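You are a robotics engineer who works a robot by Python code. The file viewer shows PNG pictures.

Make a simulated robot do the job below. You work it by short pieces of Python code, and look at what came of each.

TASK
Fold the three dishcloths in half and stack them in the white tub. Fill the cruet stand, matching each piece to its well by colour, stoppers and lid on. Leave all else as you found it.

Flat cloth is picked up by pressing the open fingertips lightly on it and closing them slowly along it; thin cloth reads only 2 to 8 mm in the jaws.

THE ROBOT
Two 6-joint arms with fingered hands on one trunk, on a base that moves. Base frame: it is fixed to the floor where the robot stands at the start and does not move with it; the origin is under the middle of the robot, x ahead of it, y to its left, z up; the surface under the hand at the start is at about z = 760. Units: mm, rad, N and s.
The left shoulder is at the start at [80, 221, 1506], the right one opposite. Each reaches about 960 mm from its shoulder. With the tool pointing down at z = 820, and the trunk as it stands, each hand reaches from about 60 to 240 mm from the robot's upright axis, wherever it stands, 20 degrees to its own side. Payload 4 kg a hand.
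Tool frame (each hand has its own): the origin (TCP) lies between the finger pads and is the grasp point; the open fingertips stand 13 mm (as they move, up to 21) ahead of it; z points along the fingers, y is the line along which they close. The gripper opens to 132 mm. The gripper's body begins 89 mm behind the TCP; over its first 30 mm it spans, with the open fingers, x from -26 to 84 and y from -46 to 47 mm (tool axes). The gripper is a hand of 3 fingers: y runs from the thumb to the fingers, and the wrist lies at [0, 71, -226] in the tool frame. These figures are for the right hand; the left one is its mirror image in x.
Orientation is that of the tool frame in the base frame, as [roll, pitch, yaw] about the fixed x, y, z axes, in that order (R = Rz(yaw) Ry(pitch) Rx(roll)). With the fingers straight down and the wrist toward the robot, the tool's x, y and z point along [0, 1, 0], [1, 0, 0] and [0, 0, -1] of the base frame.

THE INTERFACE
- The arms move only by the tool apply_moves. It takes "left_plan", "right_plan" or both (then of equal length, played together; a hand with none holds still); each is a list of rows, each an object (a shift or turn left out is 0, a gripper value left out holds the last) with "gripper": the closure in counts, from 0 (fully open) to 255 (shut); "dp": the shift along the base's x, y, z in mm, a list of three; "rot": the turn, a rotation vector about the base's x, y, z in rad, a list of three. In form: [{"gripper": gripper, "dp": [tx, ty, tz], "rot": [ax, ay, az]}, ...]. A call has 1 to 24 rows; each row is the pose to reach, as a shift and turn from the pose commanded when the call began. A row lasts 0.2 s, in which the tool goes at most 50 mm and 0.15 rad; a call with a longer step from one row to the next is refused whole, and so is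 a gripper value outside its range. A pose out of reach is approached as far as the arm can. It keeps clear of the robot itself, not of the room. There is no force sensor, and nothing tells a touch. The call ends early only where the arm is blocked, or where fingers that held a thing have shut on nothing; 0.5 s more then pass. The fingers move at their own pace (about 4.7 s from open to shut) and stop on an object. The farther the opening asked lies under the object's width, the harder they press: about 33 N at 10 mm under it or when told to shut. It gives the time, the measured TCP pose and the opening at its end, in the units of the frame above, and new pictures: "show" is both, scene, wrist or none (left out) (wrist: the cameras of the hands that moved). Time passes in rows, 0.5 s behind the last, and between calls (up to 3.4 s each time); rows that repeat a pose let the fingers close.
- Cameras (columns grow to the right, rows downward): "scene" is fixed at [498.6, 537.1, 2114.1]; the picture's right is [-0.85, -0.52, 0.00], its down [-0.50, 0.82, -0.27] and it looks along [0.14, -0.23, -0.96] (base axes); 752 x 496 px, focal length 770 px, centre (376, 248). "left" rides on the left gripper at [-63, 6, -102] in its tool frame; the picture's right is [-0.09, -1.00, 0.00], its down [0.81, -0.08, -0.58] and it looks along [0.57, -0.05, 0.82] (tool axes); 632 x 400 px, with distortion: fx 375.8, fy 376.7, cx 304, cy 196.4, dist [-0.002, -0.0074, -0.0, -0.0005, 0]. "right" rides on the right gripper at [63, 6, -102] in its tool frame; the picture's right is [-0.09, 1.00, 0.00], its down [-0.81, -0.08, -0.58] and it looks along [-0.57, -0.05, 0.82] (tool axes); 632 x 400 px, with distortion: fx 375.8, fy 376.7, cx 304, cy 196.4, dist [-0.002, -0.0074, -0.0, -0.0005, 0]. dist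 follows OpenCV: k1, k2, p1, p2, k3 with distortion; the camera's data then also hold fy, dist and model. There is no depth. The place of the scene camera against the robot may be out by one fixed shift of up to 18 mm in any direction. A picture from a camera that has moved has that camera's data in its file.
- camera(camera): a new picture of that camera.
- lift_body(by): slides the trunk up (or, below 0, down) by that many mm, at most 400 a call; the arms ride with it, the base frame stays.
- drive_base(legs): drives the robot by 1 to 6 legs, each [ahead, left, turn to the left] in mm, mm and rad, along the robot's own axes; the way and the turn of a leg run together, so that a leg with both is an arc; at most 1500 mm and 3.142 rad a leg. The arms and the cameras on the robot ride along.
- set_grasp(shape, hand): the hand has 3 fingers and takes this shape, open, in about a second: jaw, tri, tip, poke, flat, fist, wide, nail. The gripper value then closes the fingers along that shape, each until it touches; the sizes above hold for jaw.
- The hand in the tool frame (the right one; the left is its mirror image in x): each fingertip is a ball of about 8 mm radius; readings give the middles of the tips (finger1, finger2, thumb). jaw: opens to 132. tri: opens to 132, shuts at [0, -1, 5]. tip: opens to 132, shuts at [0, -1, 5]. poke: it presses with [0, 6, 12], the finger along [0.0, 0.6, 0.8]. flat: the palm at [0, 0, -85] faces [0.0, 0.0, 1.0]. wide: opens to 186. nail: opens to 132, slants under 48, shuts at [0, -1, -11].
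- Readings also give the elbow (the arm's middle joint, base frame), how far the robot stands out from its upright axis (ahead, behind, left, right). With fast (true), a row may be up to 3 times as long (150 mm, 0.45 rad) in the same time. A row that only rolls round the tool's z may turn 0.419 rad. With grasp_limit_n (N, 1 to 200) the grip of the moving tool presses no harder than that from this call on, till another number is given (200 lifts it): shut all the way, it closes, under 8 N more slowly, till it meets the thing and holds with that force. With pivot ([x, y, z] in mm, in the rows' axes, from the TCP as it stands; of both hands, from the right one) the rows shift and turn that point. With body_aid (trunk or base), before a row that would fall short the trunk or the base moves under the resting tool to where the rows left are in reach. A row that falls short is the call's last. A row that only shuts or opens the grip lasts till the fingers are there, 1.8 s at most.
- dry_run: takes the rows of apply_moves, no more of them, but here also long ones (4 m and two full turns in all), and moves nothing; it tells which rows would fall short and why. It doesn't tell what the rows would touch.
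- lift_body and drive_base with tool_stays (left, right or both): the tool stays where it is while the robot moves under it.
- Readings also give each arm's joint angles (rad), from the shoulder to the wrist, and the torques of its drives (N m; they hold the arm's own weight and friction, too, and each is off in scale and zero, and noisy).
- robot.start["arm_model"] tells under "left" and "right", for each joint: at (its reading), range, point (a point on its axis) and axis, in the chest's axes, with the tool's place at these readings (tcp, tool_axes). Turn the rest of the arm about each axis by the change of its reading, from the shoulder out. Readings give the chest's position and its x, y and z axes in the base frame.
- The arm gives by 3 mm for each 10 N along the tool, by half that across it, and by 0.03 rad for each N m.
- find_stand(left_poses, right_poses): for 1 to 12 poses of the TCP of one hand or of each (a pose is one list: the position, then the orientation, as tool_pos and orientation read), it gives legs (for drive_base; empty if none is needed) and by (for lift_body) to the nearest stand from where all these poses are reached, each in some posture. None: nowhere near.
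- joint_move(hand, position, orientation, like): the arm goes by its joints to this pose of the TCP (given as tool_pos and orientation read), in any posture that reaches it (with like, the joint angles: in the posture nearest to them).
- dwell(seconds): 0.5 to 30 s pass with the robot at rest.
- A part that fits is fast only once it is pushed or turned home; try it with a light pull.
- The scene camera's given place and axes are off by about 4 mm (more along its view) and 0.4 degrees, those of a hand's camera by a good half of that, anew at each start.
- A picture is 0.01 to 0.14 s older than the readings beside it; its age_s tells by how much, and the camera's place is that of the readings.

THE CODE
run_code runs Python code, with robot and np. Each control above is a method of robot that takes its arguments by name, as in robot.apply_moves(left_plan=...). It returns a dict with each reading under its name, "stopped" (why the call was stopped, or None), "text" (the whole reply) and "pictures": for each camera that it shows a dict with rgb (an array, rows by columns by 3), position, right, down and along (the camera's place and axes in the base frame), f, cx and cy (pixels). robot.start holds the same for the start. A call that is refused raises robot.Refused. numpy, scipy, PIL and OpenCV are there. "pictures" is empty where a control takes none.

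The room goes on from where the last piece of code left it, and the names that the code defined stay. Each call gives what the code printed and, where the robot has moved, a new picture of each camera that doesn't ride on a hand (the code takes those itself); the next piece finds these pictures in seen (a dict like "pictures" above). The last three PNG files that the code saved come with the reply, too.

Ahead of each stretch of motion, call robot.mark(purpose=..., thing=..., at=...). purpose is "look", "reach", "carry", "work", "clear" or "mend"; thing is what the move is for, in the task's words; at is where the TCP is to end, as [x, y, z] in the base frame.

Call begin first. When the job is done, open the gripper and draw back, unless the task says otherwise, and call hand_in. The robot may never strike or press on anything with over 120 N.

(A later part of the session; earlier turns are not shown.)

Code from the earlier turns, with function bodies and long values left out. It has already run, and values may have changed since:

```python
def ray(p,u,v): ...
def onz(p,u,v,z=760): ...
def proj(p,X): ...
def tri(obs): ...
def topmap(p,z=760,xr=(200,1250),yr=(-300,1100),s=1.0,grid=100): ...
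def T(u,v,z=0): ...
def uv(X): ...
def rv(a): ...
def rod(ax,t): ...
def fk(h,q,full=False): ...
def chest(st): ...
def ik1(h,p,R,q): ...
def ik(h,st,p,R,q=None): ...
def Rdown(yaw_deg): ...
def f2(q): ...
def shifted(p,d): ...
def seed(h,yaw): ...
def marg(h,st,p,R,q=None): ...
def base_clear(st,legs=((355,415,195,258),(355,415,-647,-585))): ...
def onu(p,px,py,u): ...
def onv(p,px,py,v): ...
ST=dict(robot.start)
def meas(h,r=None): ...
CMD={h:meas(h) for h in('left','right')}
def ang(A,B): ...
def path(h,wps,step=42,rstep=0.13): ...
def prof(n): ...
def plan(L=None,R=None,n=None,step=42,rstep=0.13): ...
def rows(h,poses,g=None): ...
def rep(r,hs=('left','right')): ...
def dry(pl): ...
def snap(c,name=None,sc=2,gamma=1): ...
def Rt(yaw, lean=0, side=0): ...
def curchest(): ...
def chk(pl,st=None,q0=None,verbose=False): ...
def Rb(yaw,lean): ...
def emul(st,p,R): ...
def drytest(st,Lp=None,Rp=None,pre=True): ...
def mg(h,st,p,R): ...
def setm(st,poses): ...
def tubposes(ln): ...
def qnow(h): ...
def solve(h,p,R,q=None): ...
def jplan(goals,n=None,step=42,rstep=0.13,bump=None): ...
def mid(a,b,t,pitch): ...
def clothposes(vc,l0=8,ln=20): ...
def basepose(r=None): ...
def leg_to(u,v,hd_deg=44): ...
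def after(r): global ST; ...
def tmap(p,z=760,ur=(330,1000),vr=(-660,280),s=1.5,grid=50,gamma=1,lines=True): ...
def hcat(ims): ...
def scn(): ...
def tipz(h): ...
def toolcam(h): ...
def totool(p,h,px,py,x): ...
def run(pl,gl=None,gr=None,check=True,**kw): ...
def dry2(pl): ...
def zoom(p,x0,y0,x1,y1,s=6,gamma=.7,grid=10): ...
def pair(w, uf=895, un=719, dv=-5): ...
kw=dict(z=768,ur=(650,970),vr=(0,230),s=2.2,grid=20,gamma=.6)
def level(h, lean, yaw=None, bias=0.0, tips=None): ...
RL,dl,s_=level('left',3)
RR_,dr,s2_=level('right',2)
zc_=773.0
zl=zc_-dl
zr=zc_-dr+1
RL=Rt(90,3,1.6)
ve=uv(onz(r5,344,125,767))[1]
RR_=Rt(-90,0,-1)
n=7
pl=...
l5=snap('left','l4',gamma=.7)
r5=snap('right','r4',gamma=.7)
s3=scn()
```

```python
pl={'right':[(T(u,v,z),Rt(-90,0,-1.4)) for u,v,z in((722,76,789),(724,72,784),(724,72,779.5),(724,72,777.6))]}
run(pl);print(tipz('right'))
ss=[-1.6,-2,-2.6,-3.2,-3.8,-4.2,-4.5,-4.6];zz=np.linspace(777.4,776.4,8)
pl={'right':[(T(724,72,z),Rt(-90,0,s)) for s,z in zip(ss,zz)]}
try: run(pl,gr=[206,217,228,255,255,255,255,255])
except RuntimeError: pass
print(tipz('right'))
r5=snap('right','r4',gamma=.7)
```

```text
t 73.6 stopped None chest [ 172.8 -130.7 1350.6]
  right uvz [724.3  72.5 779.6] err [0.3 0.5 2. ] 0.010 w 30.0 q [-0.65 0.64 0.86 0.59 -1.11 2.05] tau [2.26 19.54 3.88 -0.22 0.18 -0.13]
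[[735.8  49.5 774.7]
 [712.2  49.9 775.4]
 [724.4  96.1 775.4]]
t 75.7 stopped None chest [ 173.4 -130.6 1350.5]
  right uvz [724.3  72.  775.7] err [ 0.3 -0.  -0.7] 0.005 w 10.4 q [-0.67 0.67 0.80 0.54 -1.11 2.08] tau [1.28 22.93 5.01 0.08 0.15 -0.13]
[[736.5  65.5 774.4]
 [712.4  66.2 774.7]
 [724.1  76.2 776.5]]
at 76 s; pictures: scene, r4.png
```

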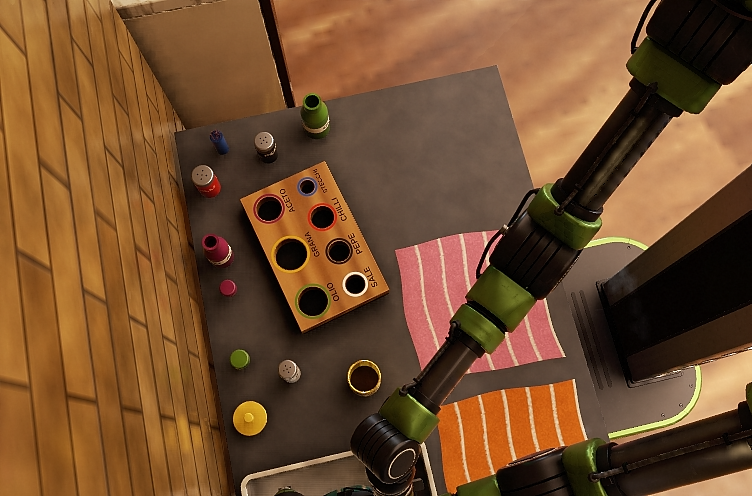

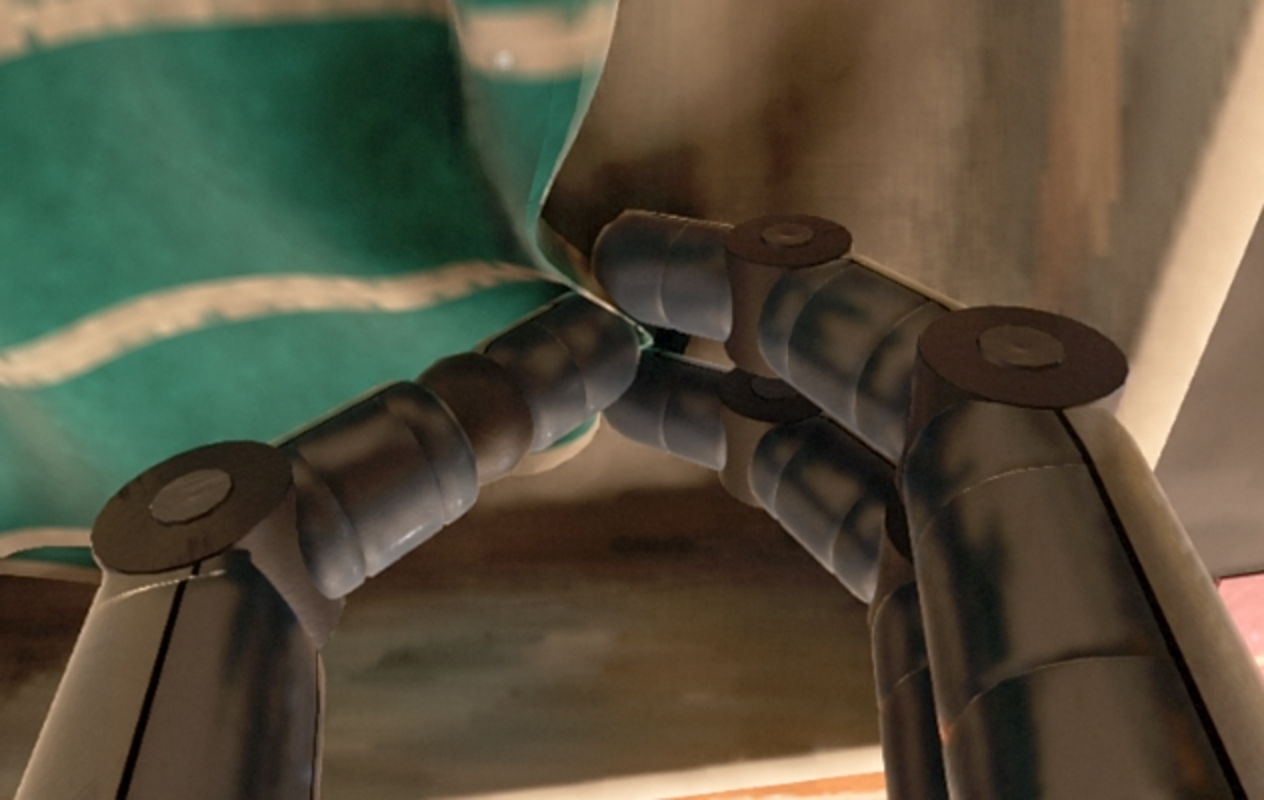

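```python
robot.mark(purpose='mend',thing='teal dishcloth (lift it open)',at=[float(x) for x in T(897,55,1012)])
after(robot.lift_body(by=60))
pl=plan(L=[(T(896,100,890),Rt(90,12,5)),(T(897,75,960),Rt(90,16,5)),(T(897,55,1012),Rt(90,18,5))],R=[(T(721,98,900),Rt(-90,8,8)),(T(719,75,978),Rt(-90,12,12)),(T(718,55,1030),Rt(-90,13,14))],step=30)
chk(pl);run(pl)
l5=snap('left','l4',gamma=.7);r5=snap('right','r4',gamma=.7)
```

```text
t 77.0 stopped None chest [ 173.4 -130.4 1410.6]
  left uvz [894.4  90.9 854. ] err [0. 0. 0.] 0.000 w 0.0 q [0.11 0.77 0.65 0.68 -1.45 1.33] tau [-0.84 25.61 5.69 0.27 0.00 -0.05]
  right uvz [723.6  72.  834.7] err [0. 0. 0.] 0.000 w 10.0 q [-0.67 0.67 0.80 0.54 -1.11 2.08] tau [1.05 23.49 5.88 0.12 0.18 -0.06]
  base [ 170.9 -130.4 1410.6] hd 43.99 [211.9, 24.6, 0.772]
left 9 bad [] qmin [0.03 0.62 0.73 0.63 -1.69 1.34] qmax [0.11 0.75 1.36 0.67 -1.46 1.58] end [0.03 0.63 1.36 0.63 -1.69 1.58] maxstep 0.20
    elbow end [ 499.1   96.2 1128.9] zmin 1127 vmax 119 wrist end [ 827.3  106.7 1231.9] umax 865 vmax 156
right 9 bad [] qmin [-0.68 0.44 0.85 0.55 -1.34 2.08] qmax [-0.60 0.65 1.66 0.62 -1.10 2.22] end [-0.60 0.44 1.66 0.62 -1.34 2.22] maxstep 0.16
    elbow end [ 407.8 -244.6 1086.7] zmin 1087 vmax -193 wrist end [ 667.4  -66.8 1226.2] umax 717 vmax 18
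right hand would fall short: row 6, 7, 8, 9 (row 6: the arm would meet the other arm; short by 3.0 mm and 0.0 rad; another posture of the arm reaches the last pose; with body_aid the robot looks for a place from which the rows are in reach)
left fingertips at the last pose, as now bent (base frame): [[615.0, 675.0, 1011.0], [598.0, 659.0, 1005.0], [612.0, 660.0, 1009.0]]
right fingertips at the last pose, as now bent (base frame): [[493.0, 542.0, 1030.0], [474.0, 527.0, 1025.0], [477.0, 540.0, 1034.0]]
left 9 bad [] qmin [0.03 0.62 0.73 0.63 -1.69 1.34] qmax [0.11 0.75 1.36 0.67 -1.46 1.58] end [0.03 0.63 1.36 0.63 -1.69 1.58] maxstep 0.20
    elbow end [ 499.1   96.2 1128.9] zmin 1127 vmax 119 wrist end [ 827.3  106.7 1231.9] umax 865 vmax 156
right 9 bad [] qmin [-0.68 0.44 0.85 0.55 -1.34 2.08] qmax [-0.60 0.65 1.66 0.62 -1.10 2.22] end [-0.60 0.44 1.66 0.62 -1.34 2.22] maxstep 0.16
    elbow end [ 407.8 -244.6 1086.7] zmin 1087 vmax -193 wrist end [ 667.4  -66.8 1226.2] umax 717 vmax 18
Traceback (most recent call last):
  File "code49", line 5, in <module>
    chk(pl);run(pl)
            ~~~^^^^
  File "code32", line 9, in run
    print(d['text']);chk(pl);raise RuntimeError('dry run fails; nothing moved')
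                             ^^^^^^^^^^^^^^^^^^^^^^^^^^^^^^^^^^^^^^^^^^^^^^^^^^
RuntimeError: dry run fails; nothing moved
at 77 s; pictures: scene
```

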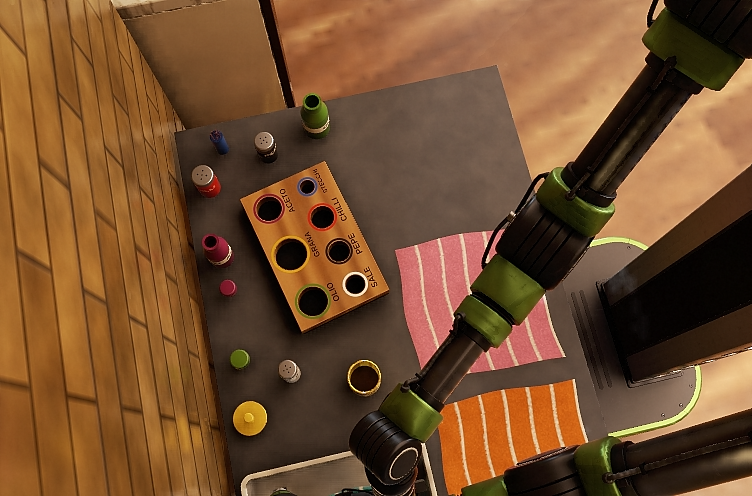

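```python
def chain(*pls_args):
    save=dict(CMD);out={}
    for a in pls_args:
        p=plan(**a)
        for h in p: out.setdefault(h,[]).extend(p[h]);CMD[h]=p[h][-1]
    CMD.update(save);return out
for sl,sr in((-5,25),(-8,32)):
    A=dict(L=[(T(896,100,890),Rt(90,12,sl/2)),(T(897,75,960),Rt(90,16,sl)),(T(897,55,1012),Rt(90,18,sl))],R=[(T(721,98,900),Rt(-90,8,sr*.5)),(T(719,75,978),Rt(-90,12,sr*.9)),(T(718,55,1030),Rt(-90,13,sr))],step=30)
    B=dict(L=[(T(897,45,980),Rt(90,18,sl)),(T(897,75,975),Rt(90,18,sl+2)),(T(897,172,875),Rt(90,18,12))],R=[(T(718,45,998),Rt(-90,13,sr)),(T(718,75,993),Rt(-90,13,sr)),(T(718,172,893),Rt(-90,13,sr))],step=30)
    print(sl,sr);dry2(chain(A,B))
```

```text
-5 25
18 every row is in reach
-8 32
18 every row is in reach
at 81 s; pictures: scene
```

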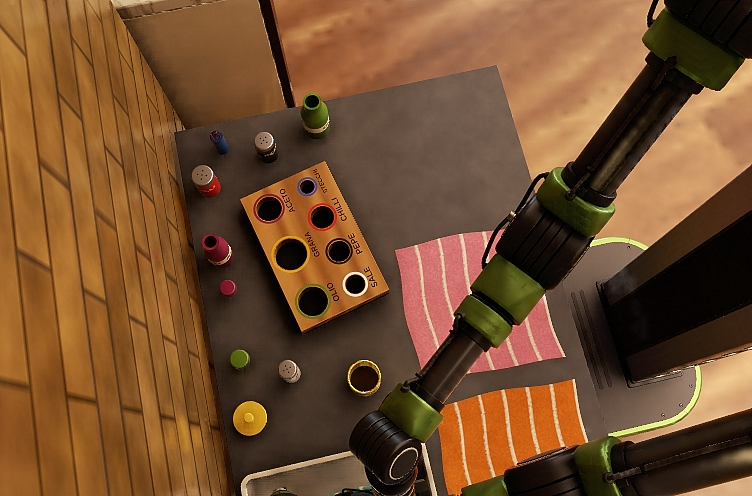

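```python
sl,sr=-5,25
A=dict(L=[(T(896,100,890),Rt(90,12,sl/2)),(T(897,75,960),Rt(90,16,sl)),(T(897,55,1012),Rt(90,18,sl))],R=[(T(721,98,900),Rt(-90,8,sr*.5)),(T(719,75,978),Rt(-90,12,sr*.9)),(T(718,55,1030),Rt(-90,13,sr))],step=30)
run(plan(**A));print(tipz('left'),tipz('right'))
l5=snap('left','l4',gamma=.7);r5=snap('right','r4',gamma=.7)
```

```text
t 87.4 stopped None chest [ 173.2 -131.  1410.3]
  left uvz [ 895.3   54.3 1013.6] err [-1.7 -0.7  1.6] 0.003 w 0.0 q [0.09 0.61 1.36 0.81 -1.68 1.59] tau [-0.63 24.45 5.98 0.28 1.10 -0.48]
  right uvz [ 718.9   54.3 1031.1] err [ 0.9 -0.7  1.1] 0.005 w 7.4 q [-0.54 0.36 1.71 0.81 -1.22 2.15] tau [-0.73 16.90 6.11 0.74 0.12 0.14]
[[ 908.7   56.6 1011.9]
 [ 885.6   56.3 1005.3]
 [ 896.    47.4 1011.6]] [[ 731.    47.6 1027.1]
 [ 707.8   51.3 1023.2]
 [ 718.6   56.6 1033.5]]
at 88 s; pictures: scene, l4.png, r4.png
```

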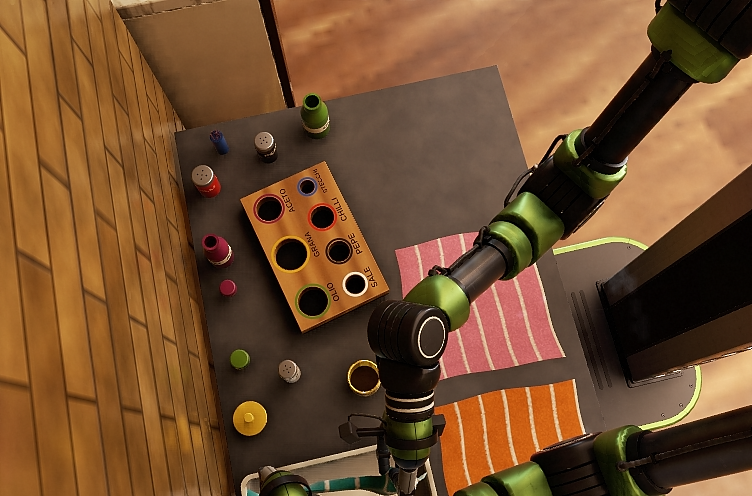

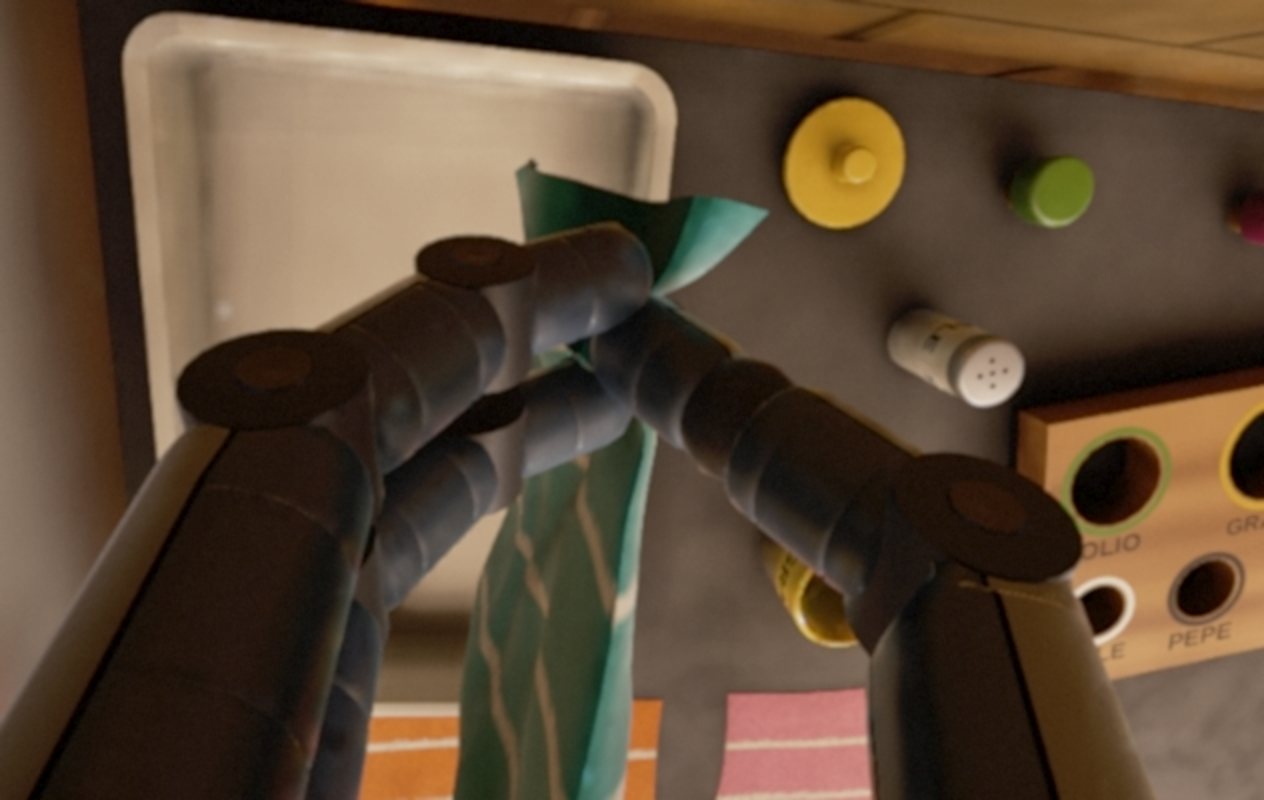

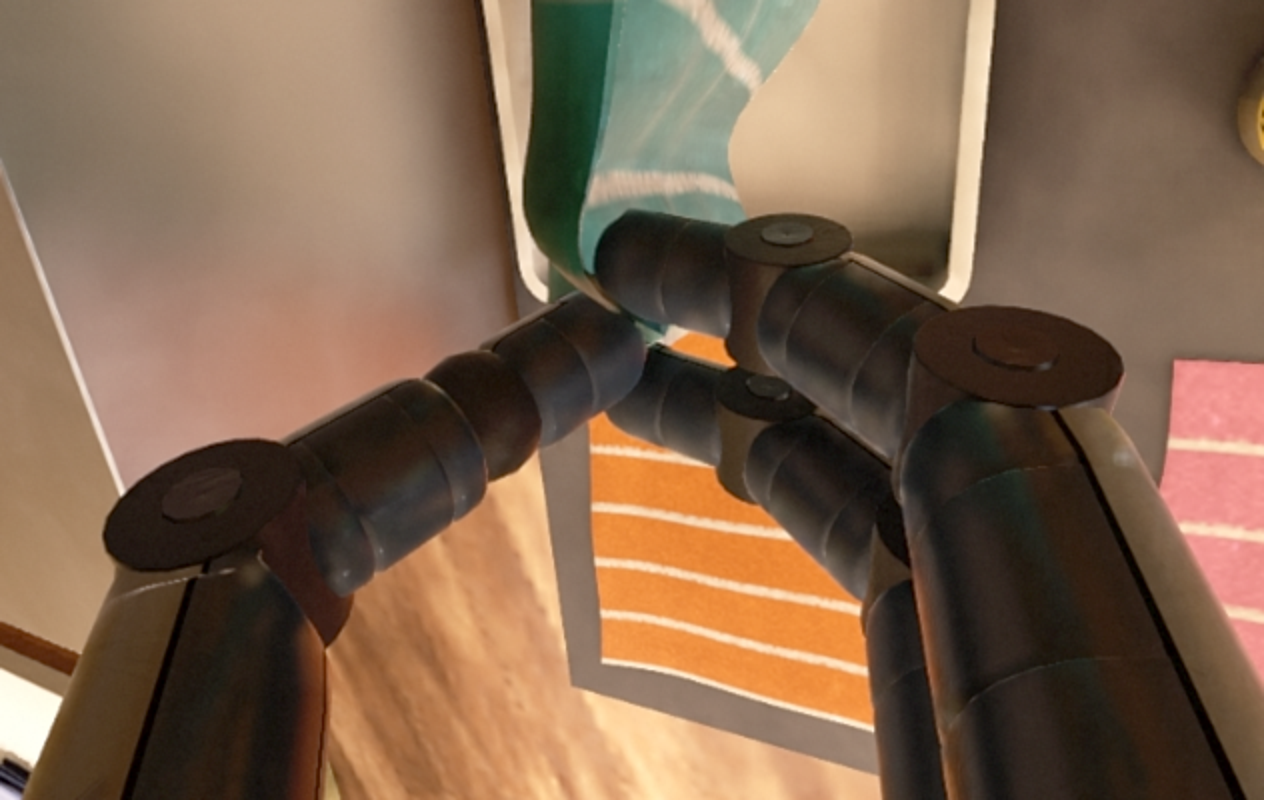

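```python
s3=scn()
for z in(768,785): print(z,[uv(onz(r5,a,b,z)) for a,b in((410,2),(380,42),(365,75),(372,105),(340,165))],'far',uv(onz(l5,266,80,z)),uv(onz(l5,259,86,z)))
hcat([tmap(s3,**kw),tmap(l5,**kw),tmap(r5,**kw)]).save('m2.png')
```

```text
768 [array([781.5,  74.3, 768. ]), array([751.9, 100.9, 768. ]), array([723.7, 116. , 768. ]), array([695.2, 109.8, 768. ]), array([631.5, 147.1, 768. ])] far [921.6  62.9 768. ] [915.8  68.9 768. ]
785 [array([780.4,  70.9, 785. ]), array([752.1,  96.3, 785. ]), array([725.3, 110.7, 785. ]), array([698.1, 104.8, 785. ]), array([637.4, 140.3, 785. ])] far [921.7  63.3 785. ] [916.2  69.  785. ]
at 90 s; pictures: m2.png
```

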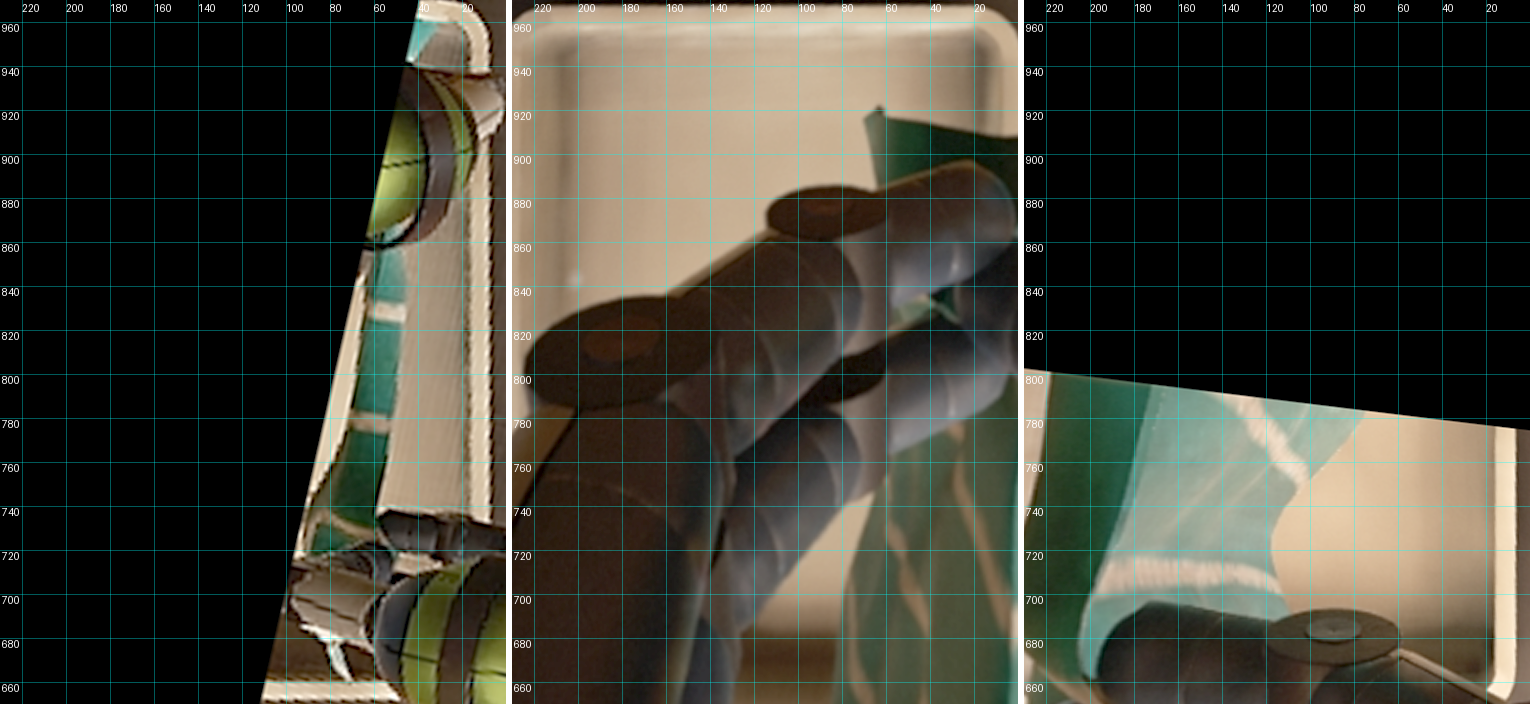

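```python
robot.mark(purpose='work',thing='teal dishcloth (fold it in half in the tub)',at=[float(x) for x in T(903,170,880)])
pl=plan(L=[(T(902,36,998),Rt(90,18,-12))],R=[(T(728,18,1008),Rt(-90,13,17))],n=5)
run(pl)
l5=snap('left','l4',gamma=.7);r5=snap('right','r4',gamma=.7);s3=scn()
hcat([tmap(s3,**kw),tmap(l5,**kw),tmap(r5,**kw)]).save('m2.png')
```

```text
t 91.6 stopped None chest [ 173.2 -131.  1410.3]
  left uvz [902.4  35.5 997.9] err [ 0.4 -0.5 -0.1] 0.003 w 0.0 q [0.10 0.61 1.28 0.93 -1.60 1.56] tau [-1.13 24.74 5.67 0.34 0.64 -0.25]
  right uvz [ 728.6   17.4 1008.8] err [ 0.6 -0.6  0.8] 0.004 w 7.4 q [-0.51 0.36 1.70 0.72 -1.32 2.13] tau [0.73 18.03 5.39 0.35 0.47 -0.10]
at 92 s; pictures: scene, l4.png, r4.png, m2.png
```

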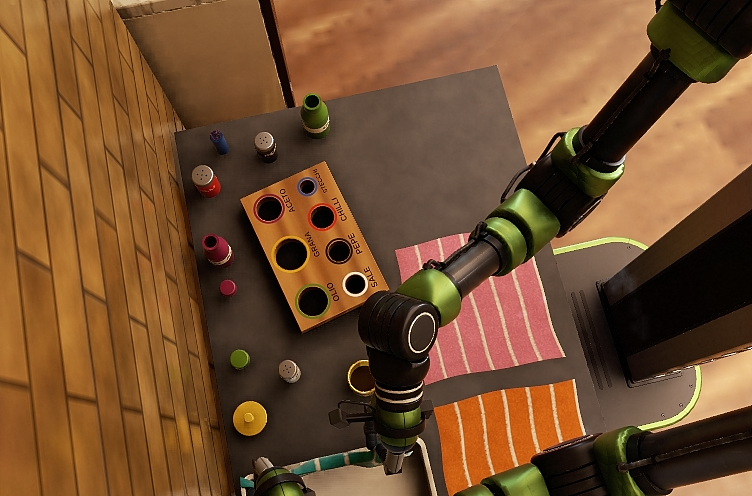

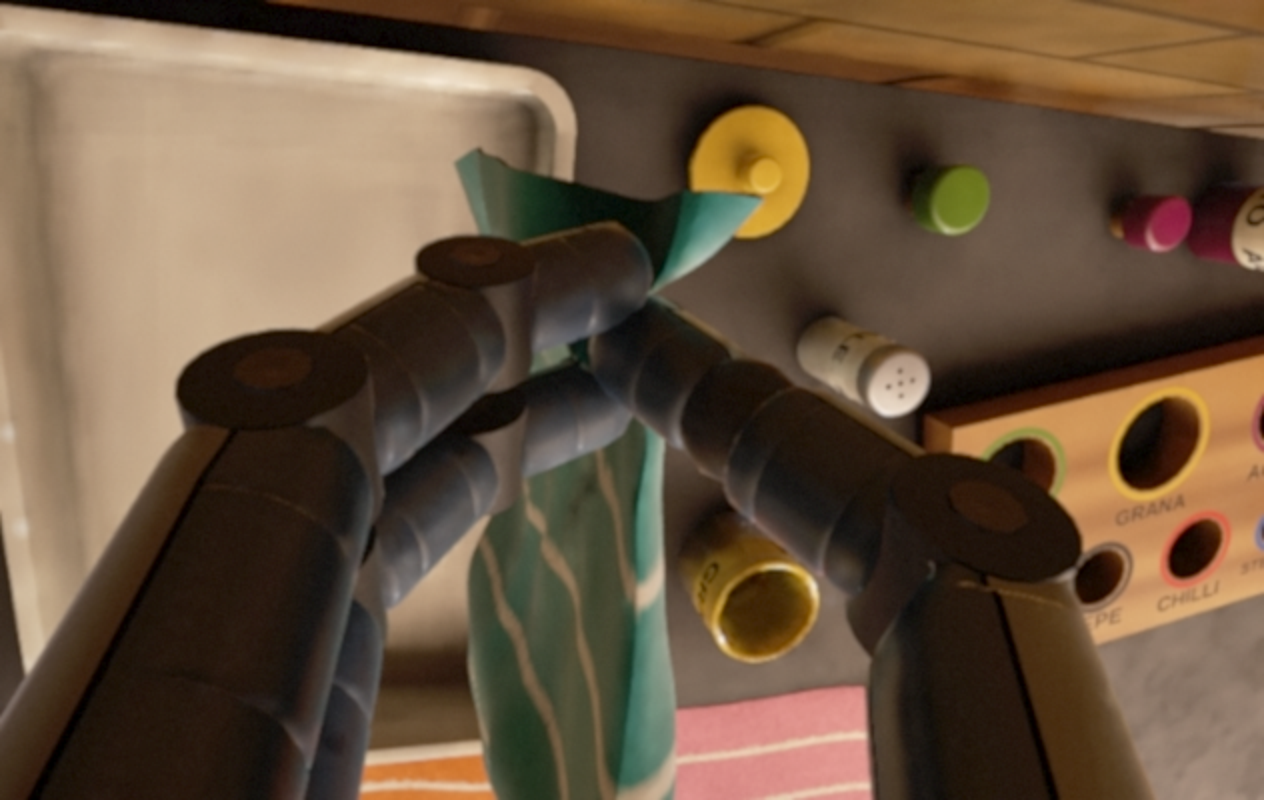

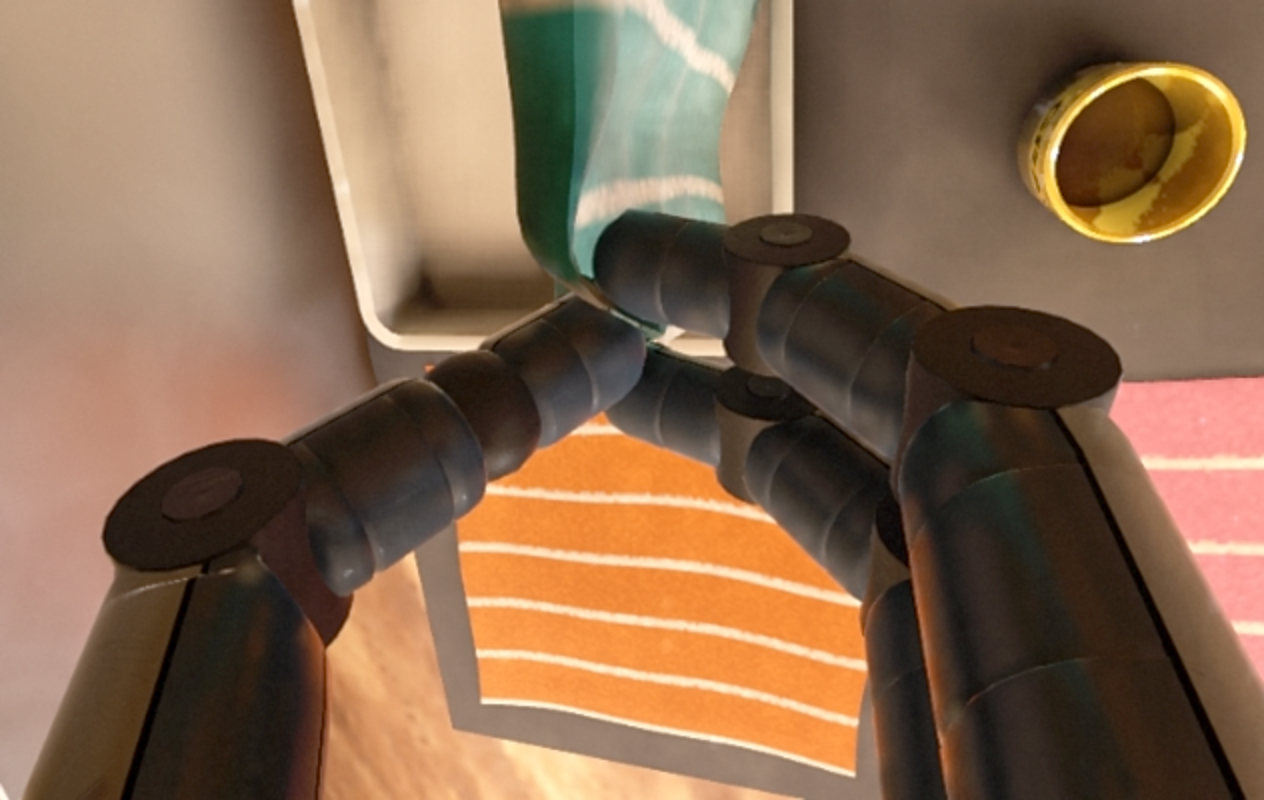

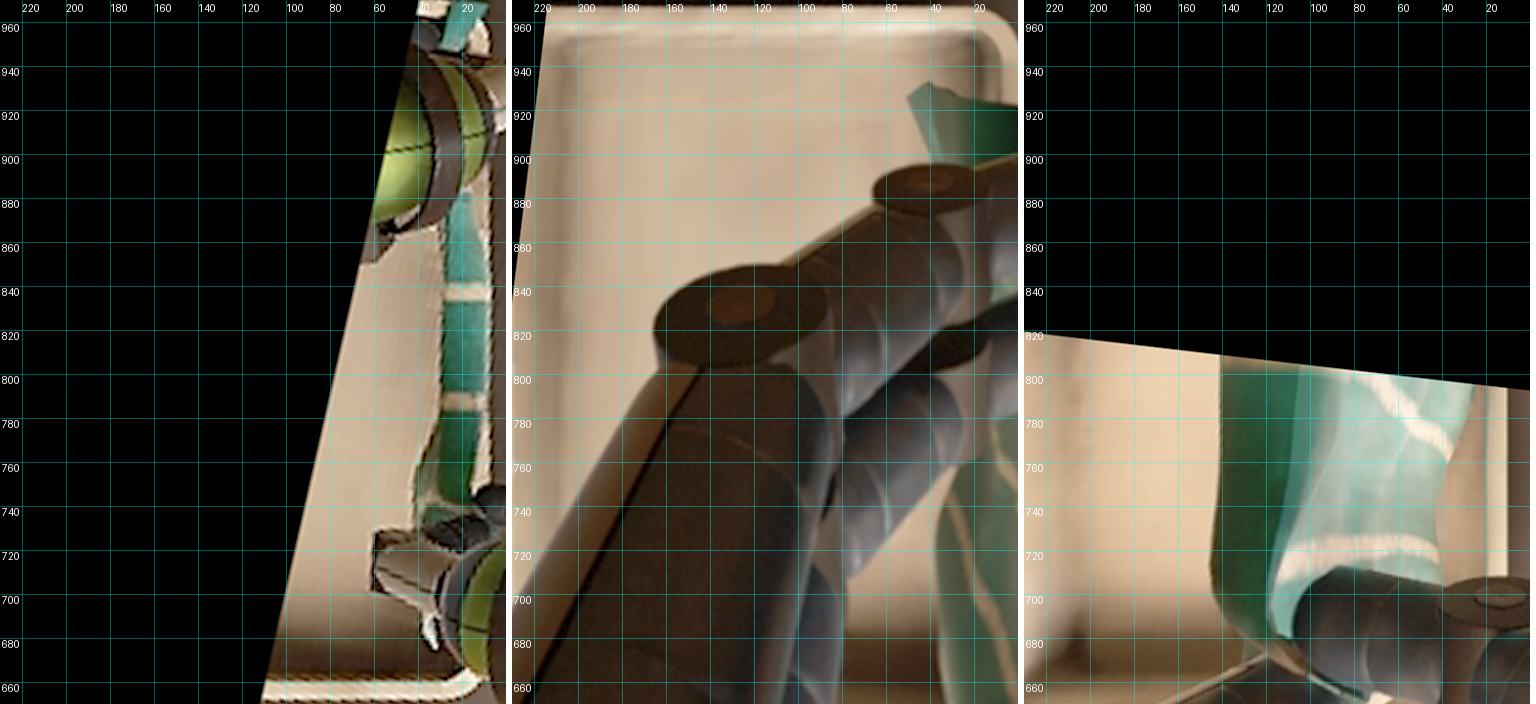

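```python
B=dict(L=[(T(902,50,991),Rt(90,18,-10)),(T(902,70,983),Rt(90,18,-6)),(T(902,96,964),Rt(90,18,-1)),(T(902,168,888),Rt(90,18,11))],
       R=[(T(727,38,1001),Rt(-90,13,19)),(T(727,64,994),Rt(-90,13,21)),(T(727,94,975),Rt(-90,13,23)),(T(727,168,899),Rt(-90,13,25))],step=22)
run(plan(**B))
l5=snap('left','l4',gamma=.7);r5=snap('right','r4',gamma=.7);s3=scn()
hcat([tmap(s3,**kw),tmap(l5,**kw),tmap(r5,**kw)]).save('m2.png')
```

```text
t 94.5 stopped None chest [ 173.3 -130.1 1410.3]
  left uvz [902.7 168.3 888. ] err [ 0.7  0.3 -0. ] 0.005 w 0.0 q [0.18 0.61 1.04 0.56 -1.49 1.25] tau [-1.78 24.45 5.83 0.21 0.71 -0.34]
  right uvz [728.  167.5 900.6] err [ 1.  -0.5  1.6] 0.007 w 7.4 q [-0.71 0.51 1.09 0.92 -0.79 1.85] tau [-0.40 20.89 5.95 0.51 0.17 -0.03]
at 95 s; pictures: scene, l4.png, r4.png, m2.png
```

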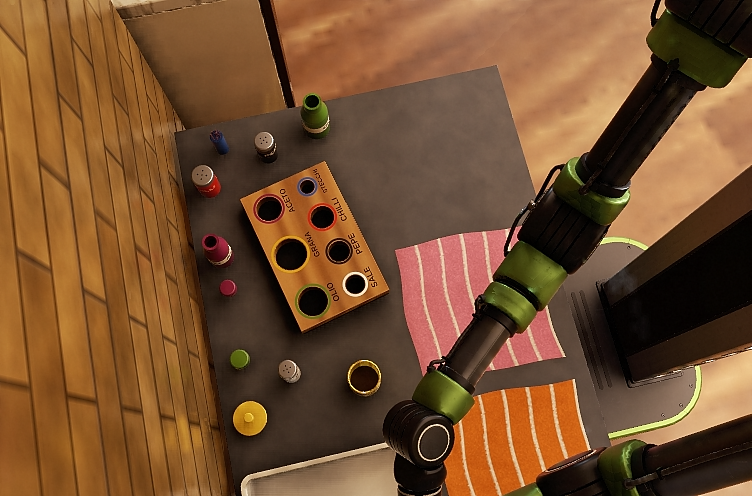

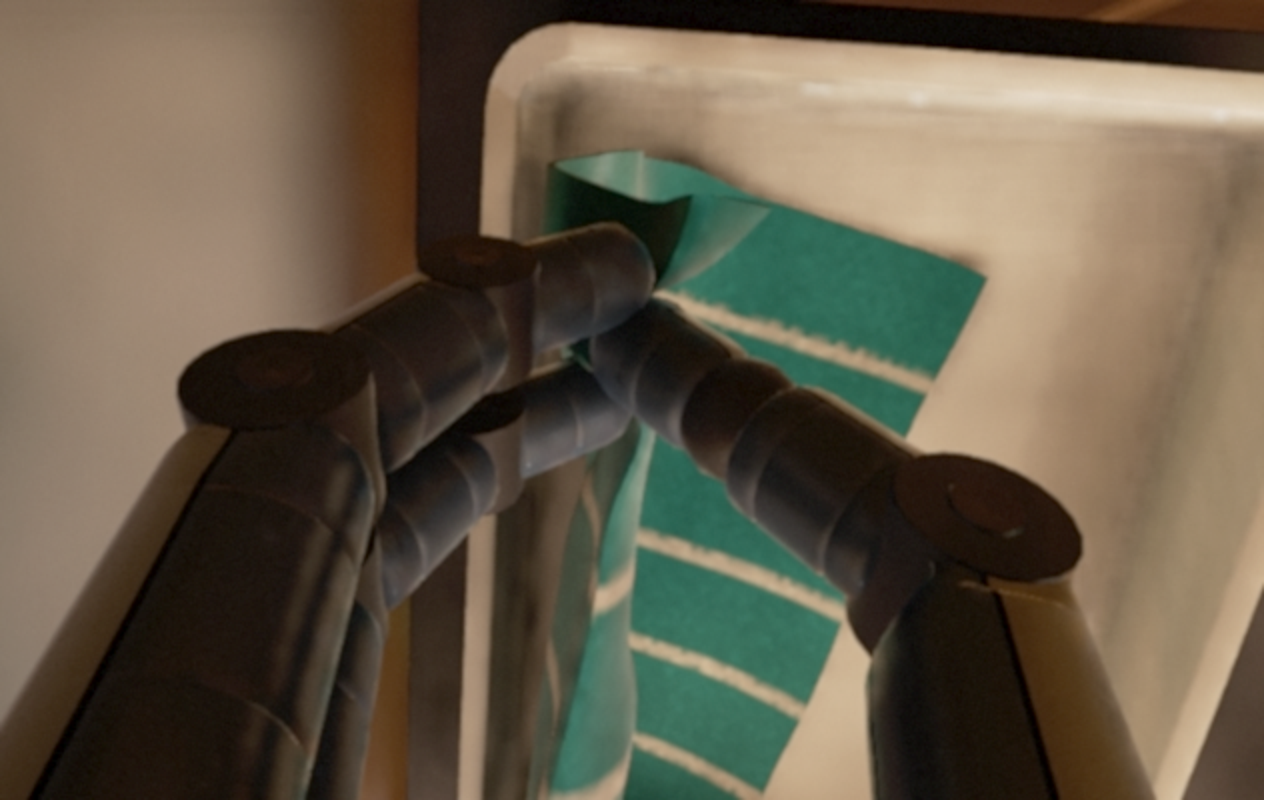

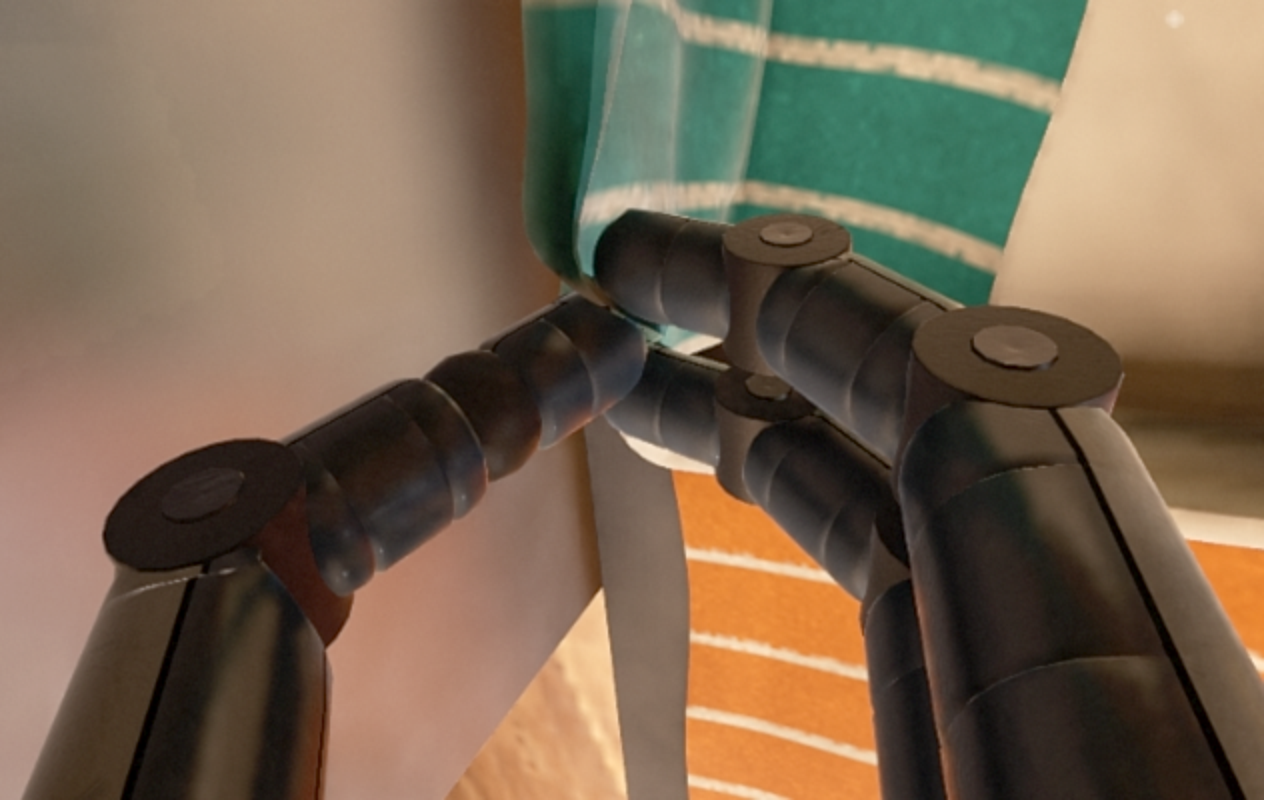

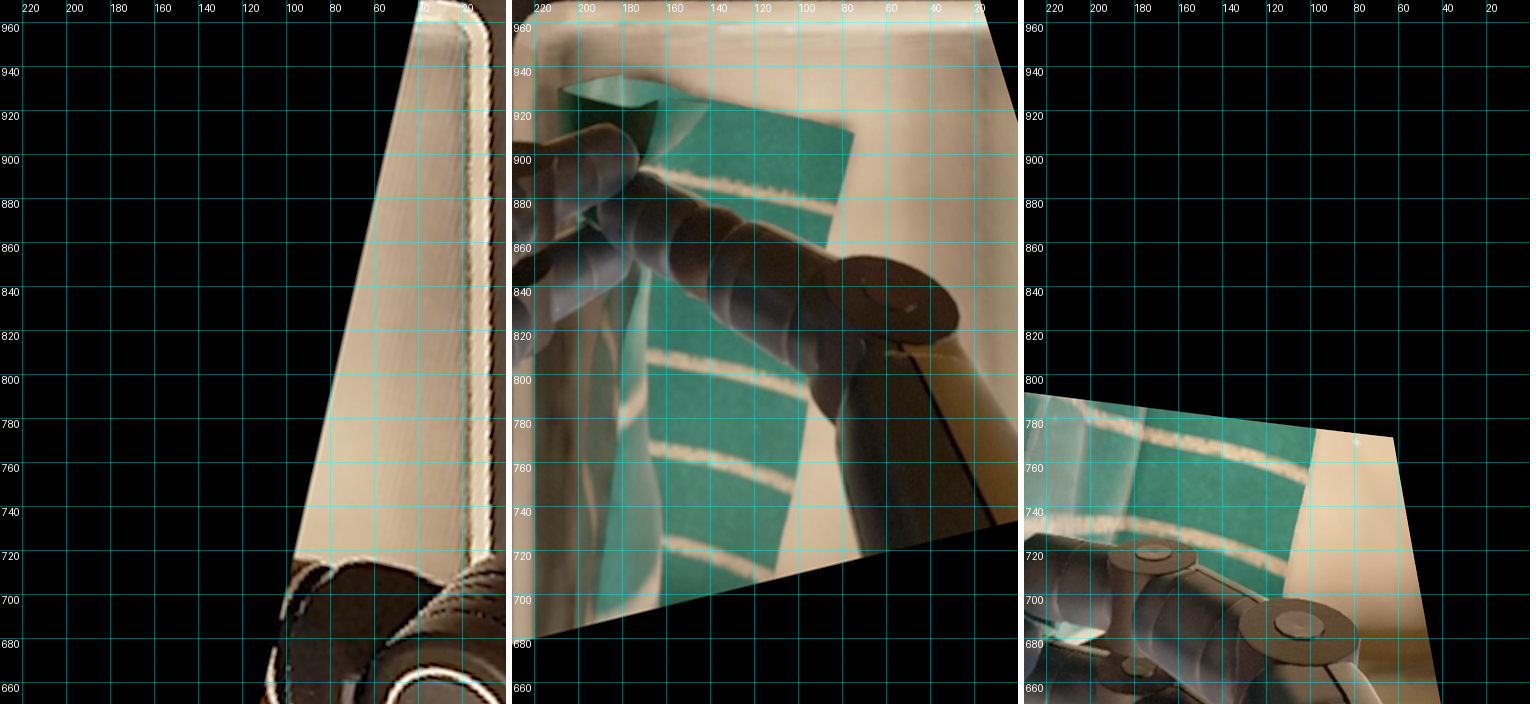

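```python
robot.mark(purpose='work',thing='teal dishcloth (fold it in half in the tub)',at=[float(x) for x in T(884,95,790)])
B=dict(L=[(T(897,152,848),Rt(90,18,7)),(T(890,122,812),Rt(90,17,2)),(T(884,96,790),Rt(90,16,-2))],
       R=[(T(722,155,855),Rt(-90,12,18)),(T(715,122,815),Rt(-90,10,9)),(T(710,94,791),Rt(-90,8,2))],step=20)
run(plan(**B));print(tipz('left'),tipz('right'))
l5=snap('left','l4',gamma=.7);r5=snap('right','r4',gamma=.7);s3=scn()
kw['z']=769
hcat([tmap(s3,**kw),tmap(l5,**kw),tmap(r5,**kw)]).save('m2.png')
```

```text
t 97.1 stopped None chest [ 173.4 -130.4 1410.3]
  left uvz [885.7  96.3 789.7] err [ 1.7  0.3 -0.3] 0.005 w 0.0 q [0.15 0.65 0.65 0.81 -1.26 1.07] tau [-0.96 23.80 5.44 0.44 0.27 -0.20]
  right uvz [710.9  93.7 792. ] err [ 0.9 -0.3  1. ] 0.005 w 7.0 q [-0.71 0.57 0.82 0.60 -0.87 1.96] tau [0.67 22.34 5.23 0.12 0.18 0.00]
[[899.   98.6 787.8]
 [875.8  98.7 781.8]
 [886.4  90.3 787.9]] [[722.9  86.  789.9]
 [699.4  87.9 786.8]
 [710.7  96.7 793.3]]
at 97 s; pictures: scene, l4.png, r4.png, m2.png
```

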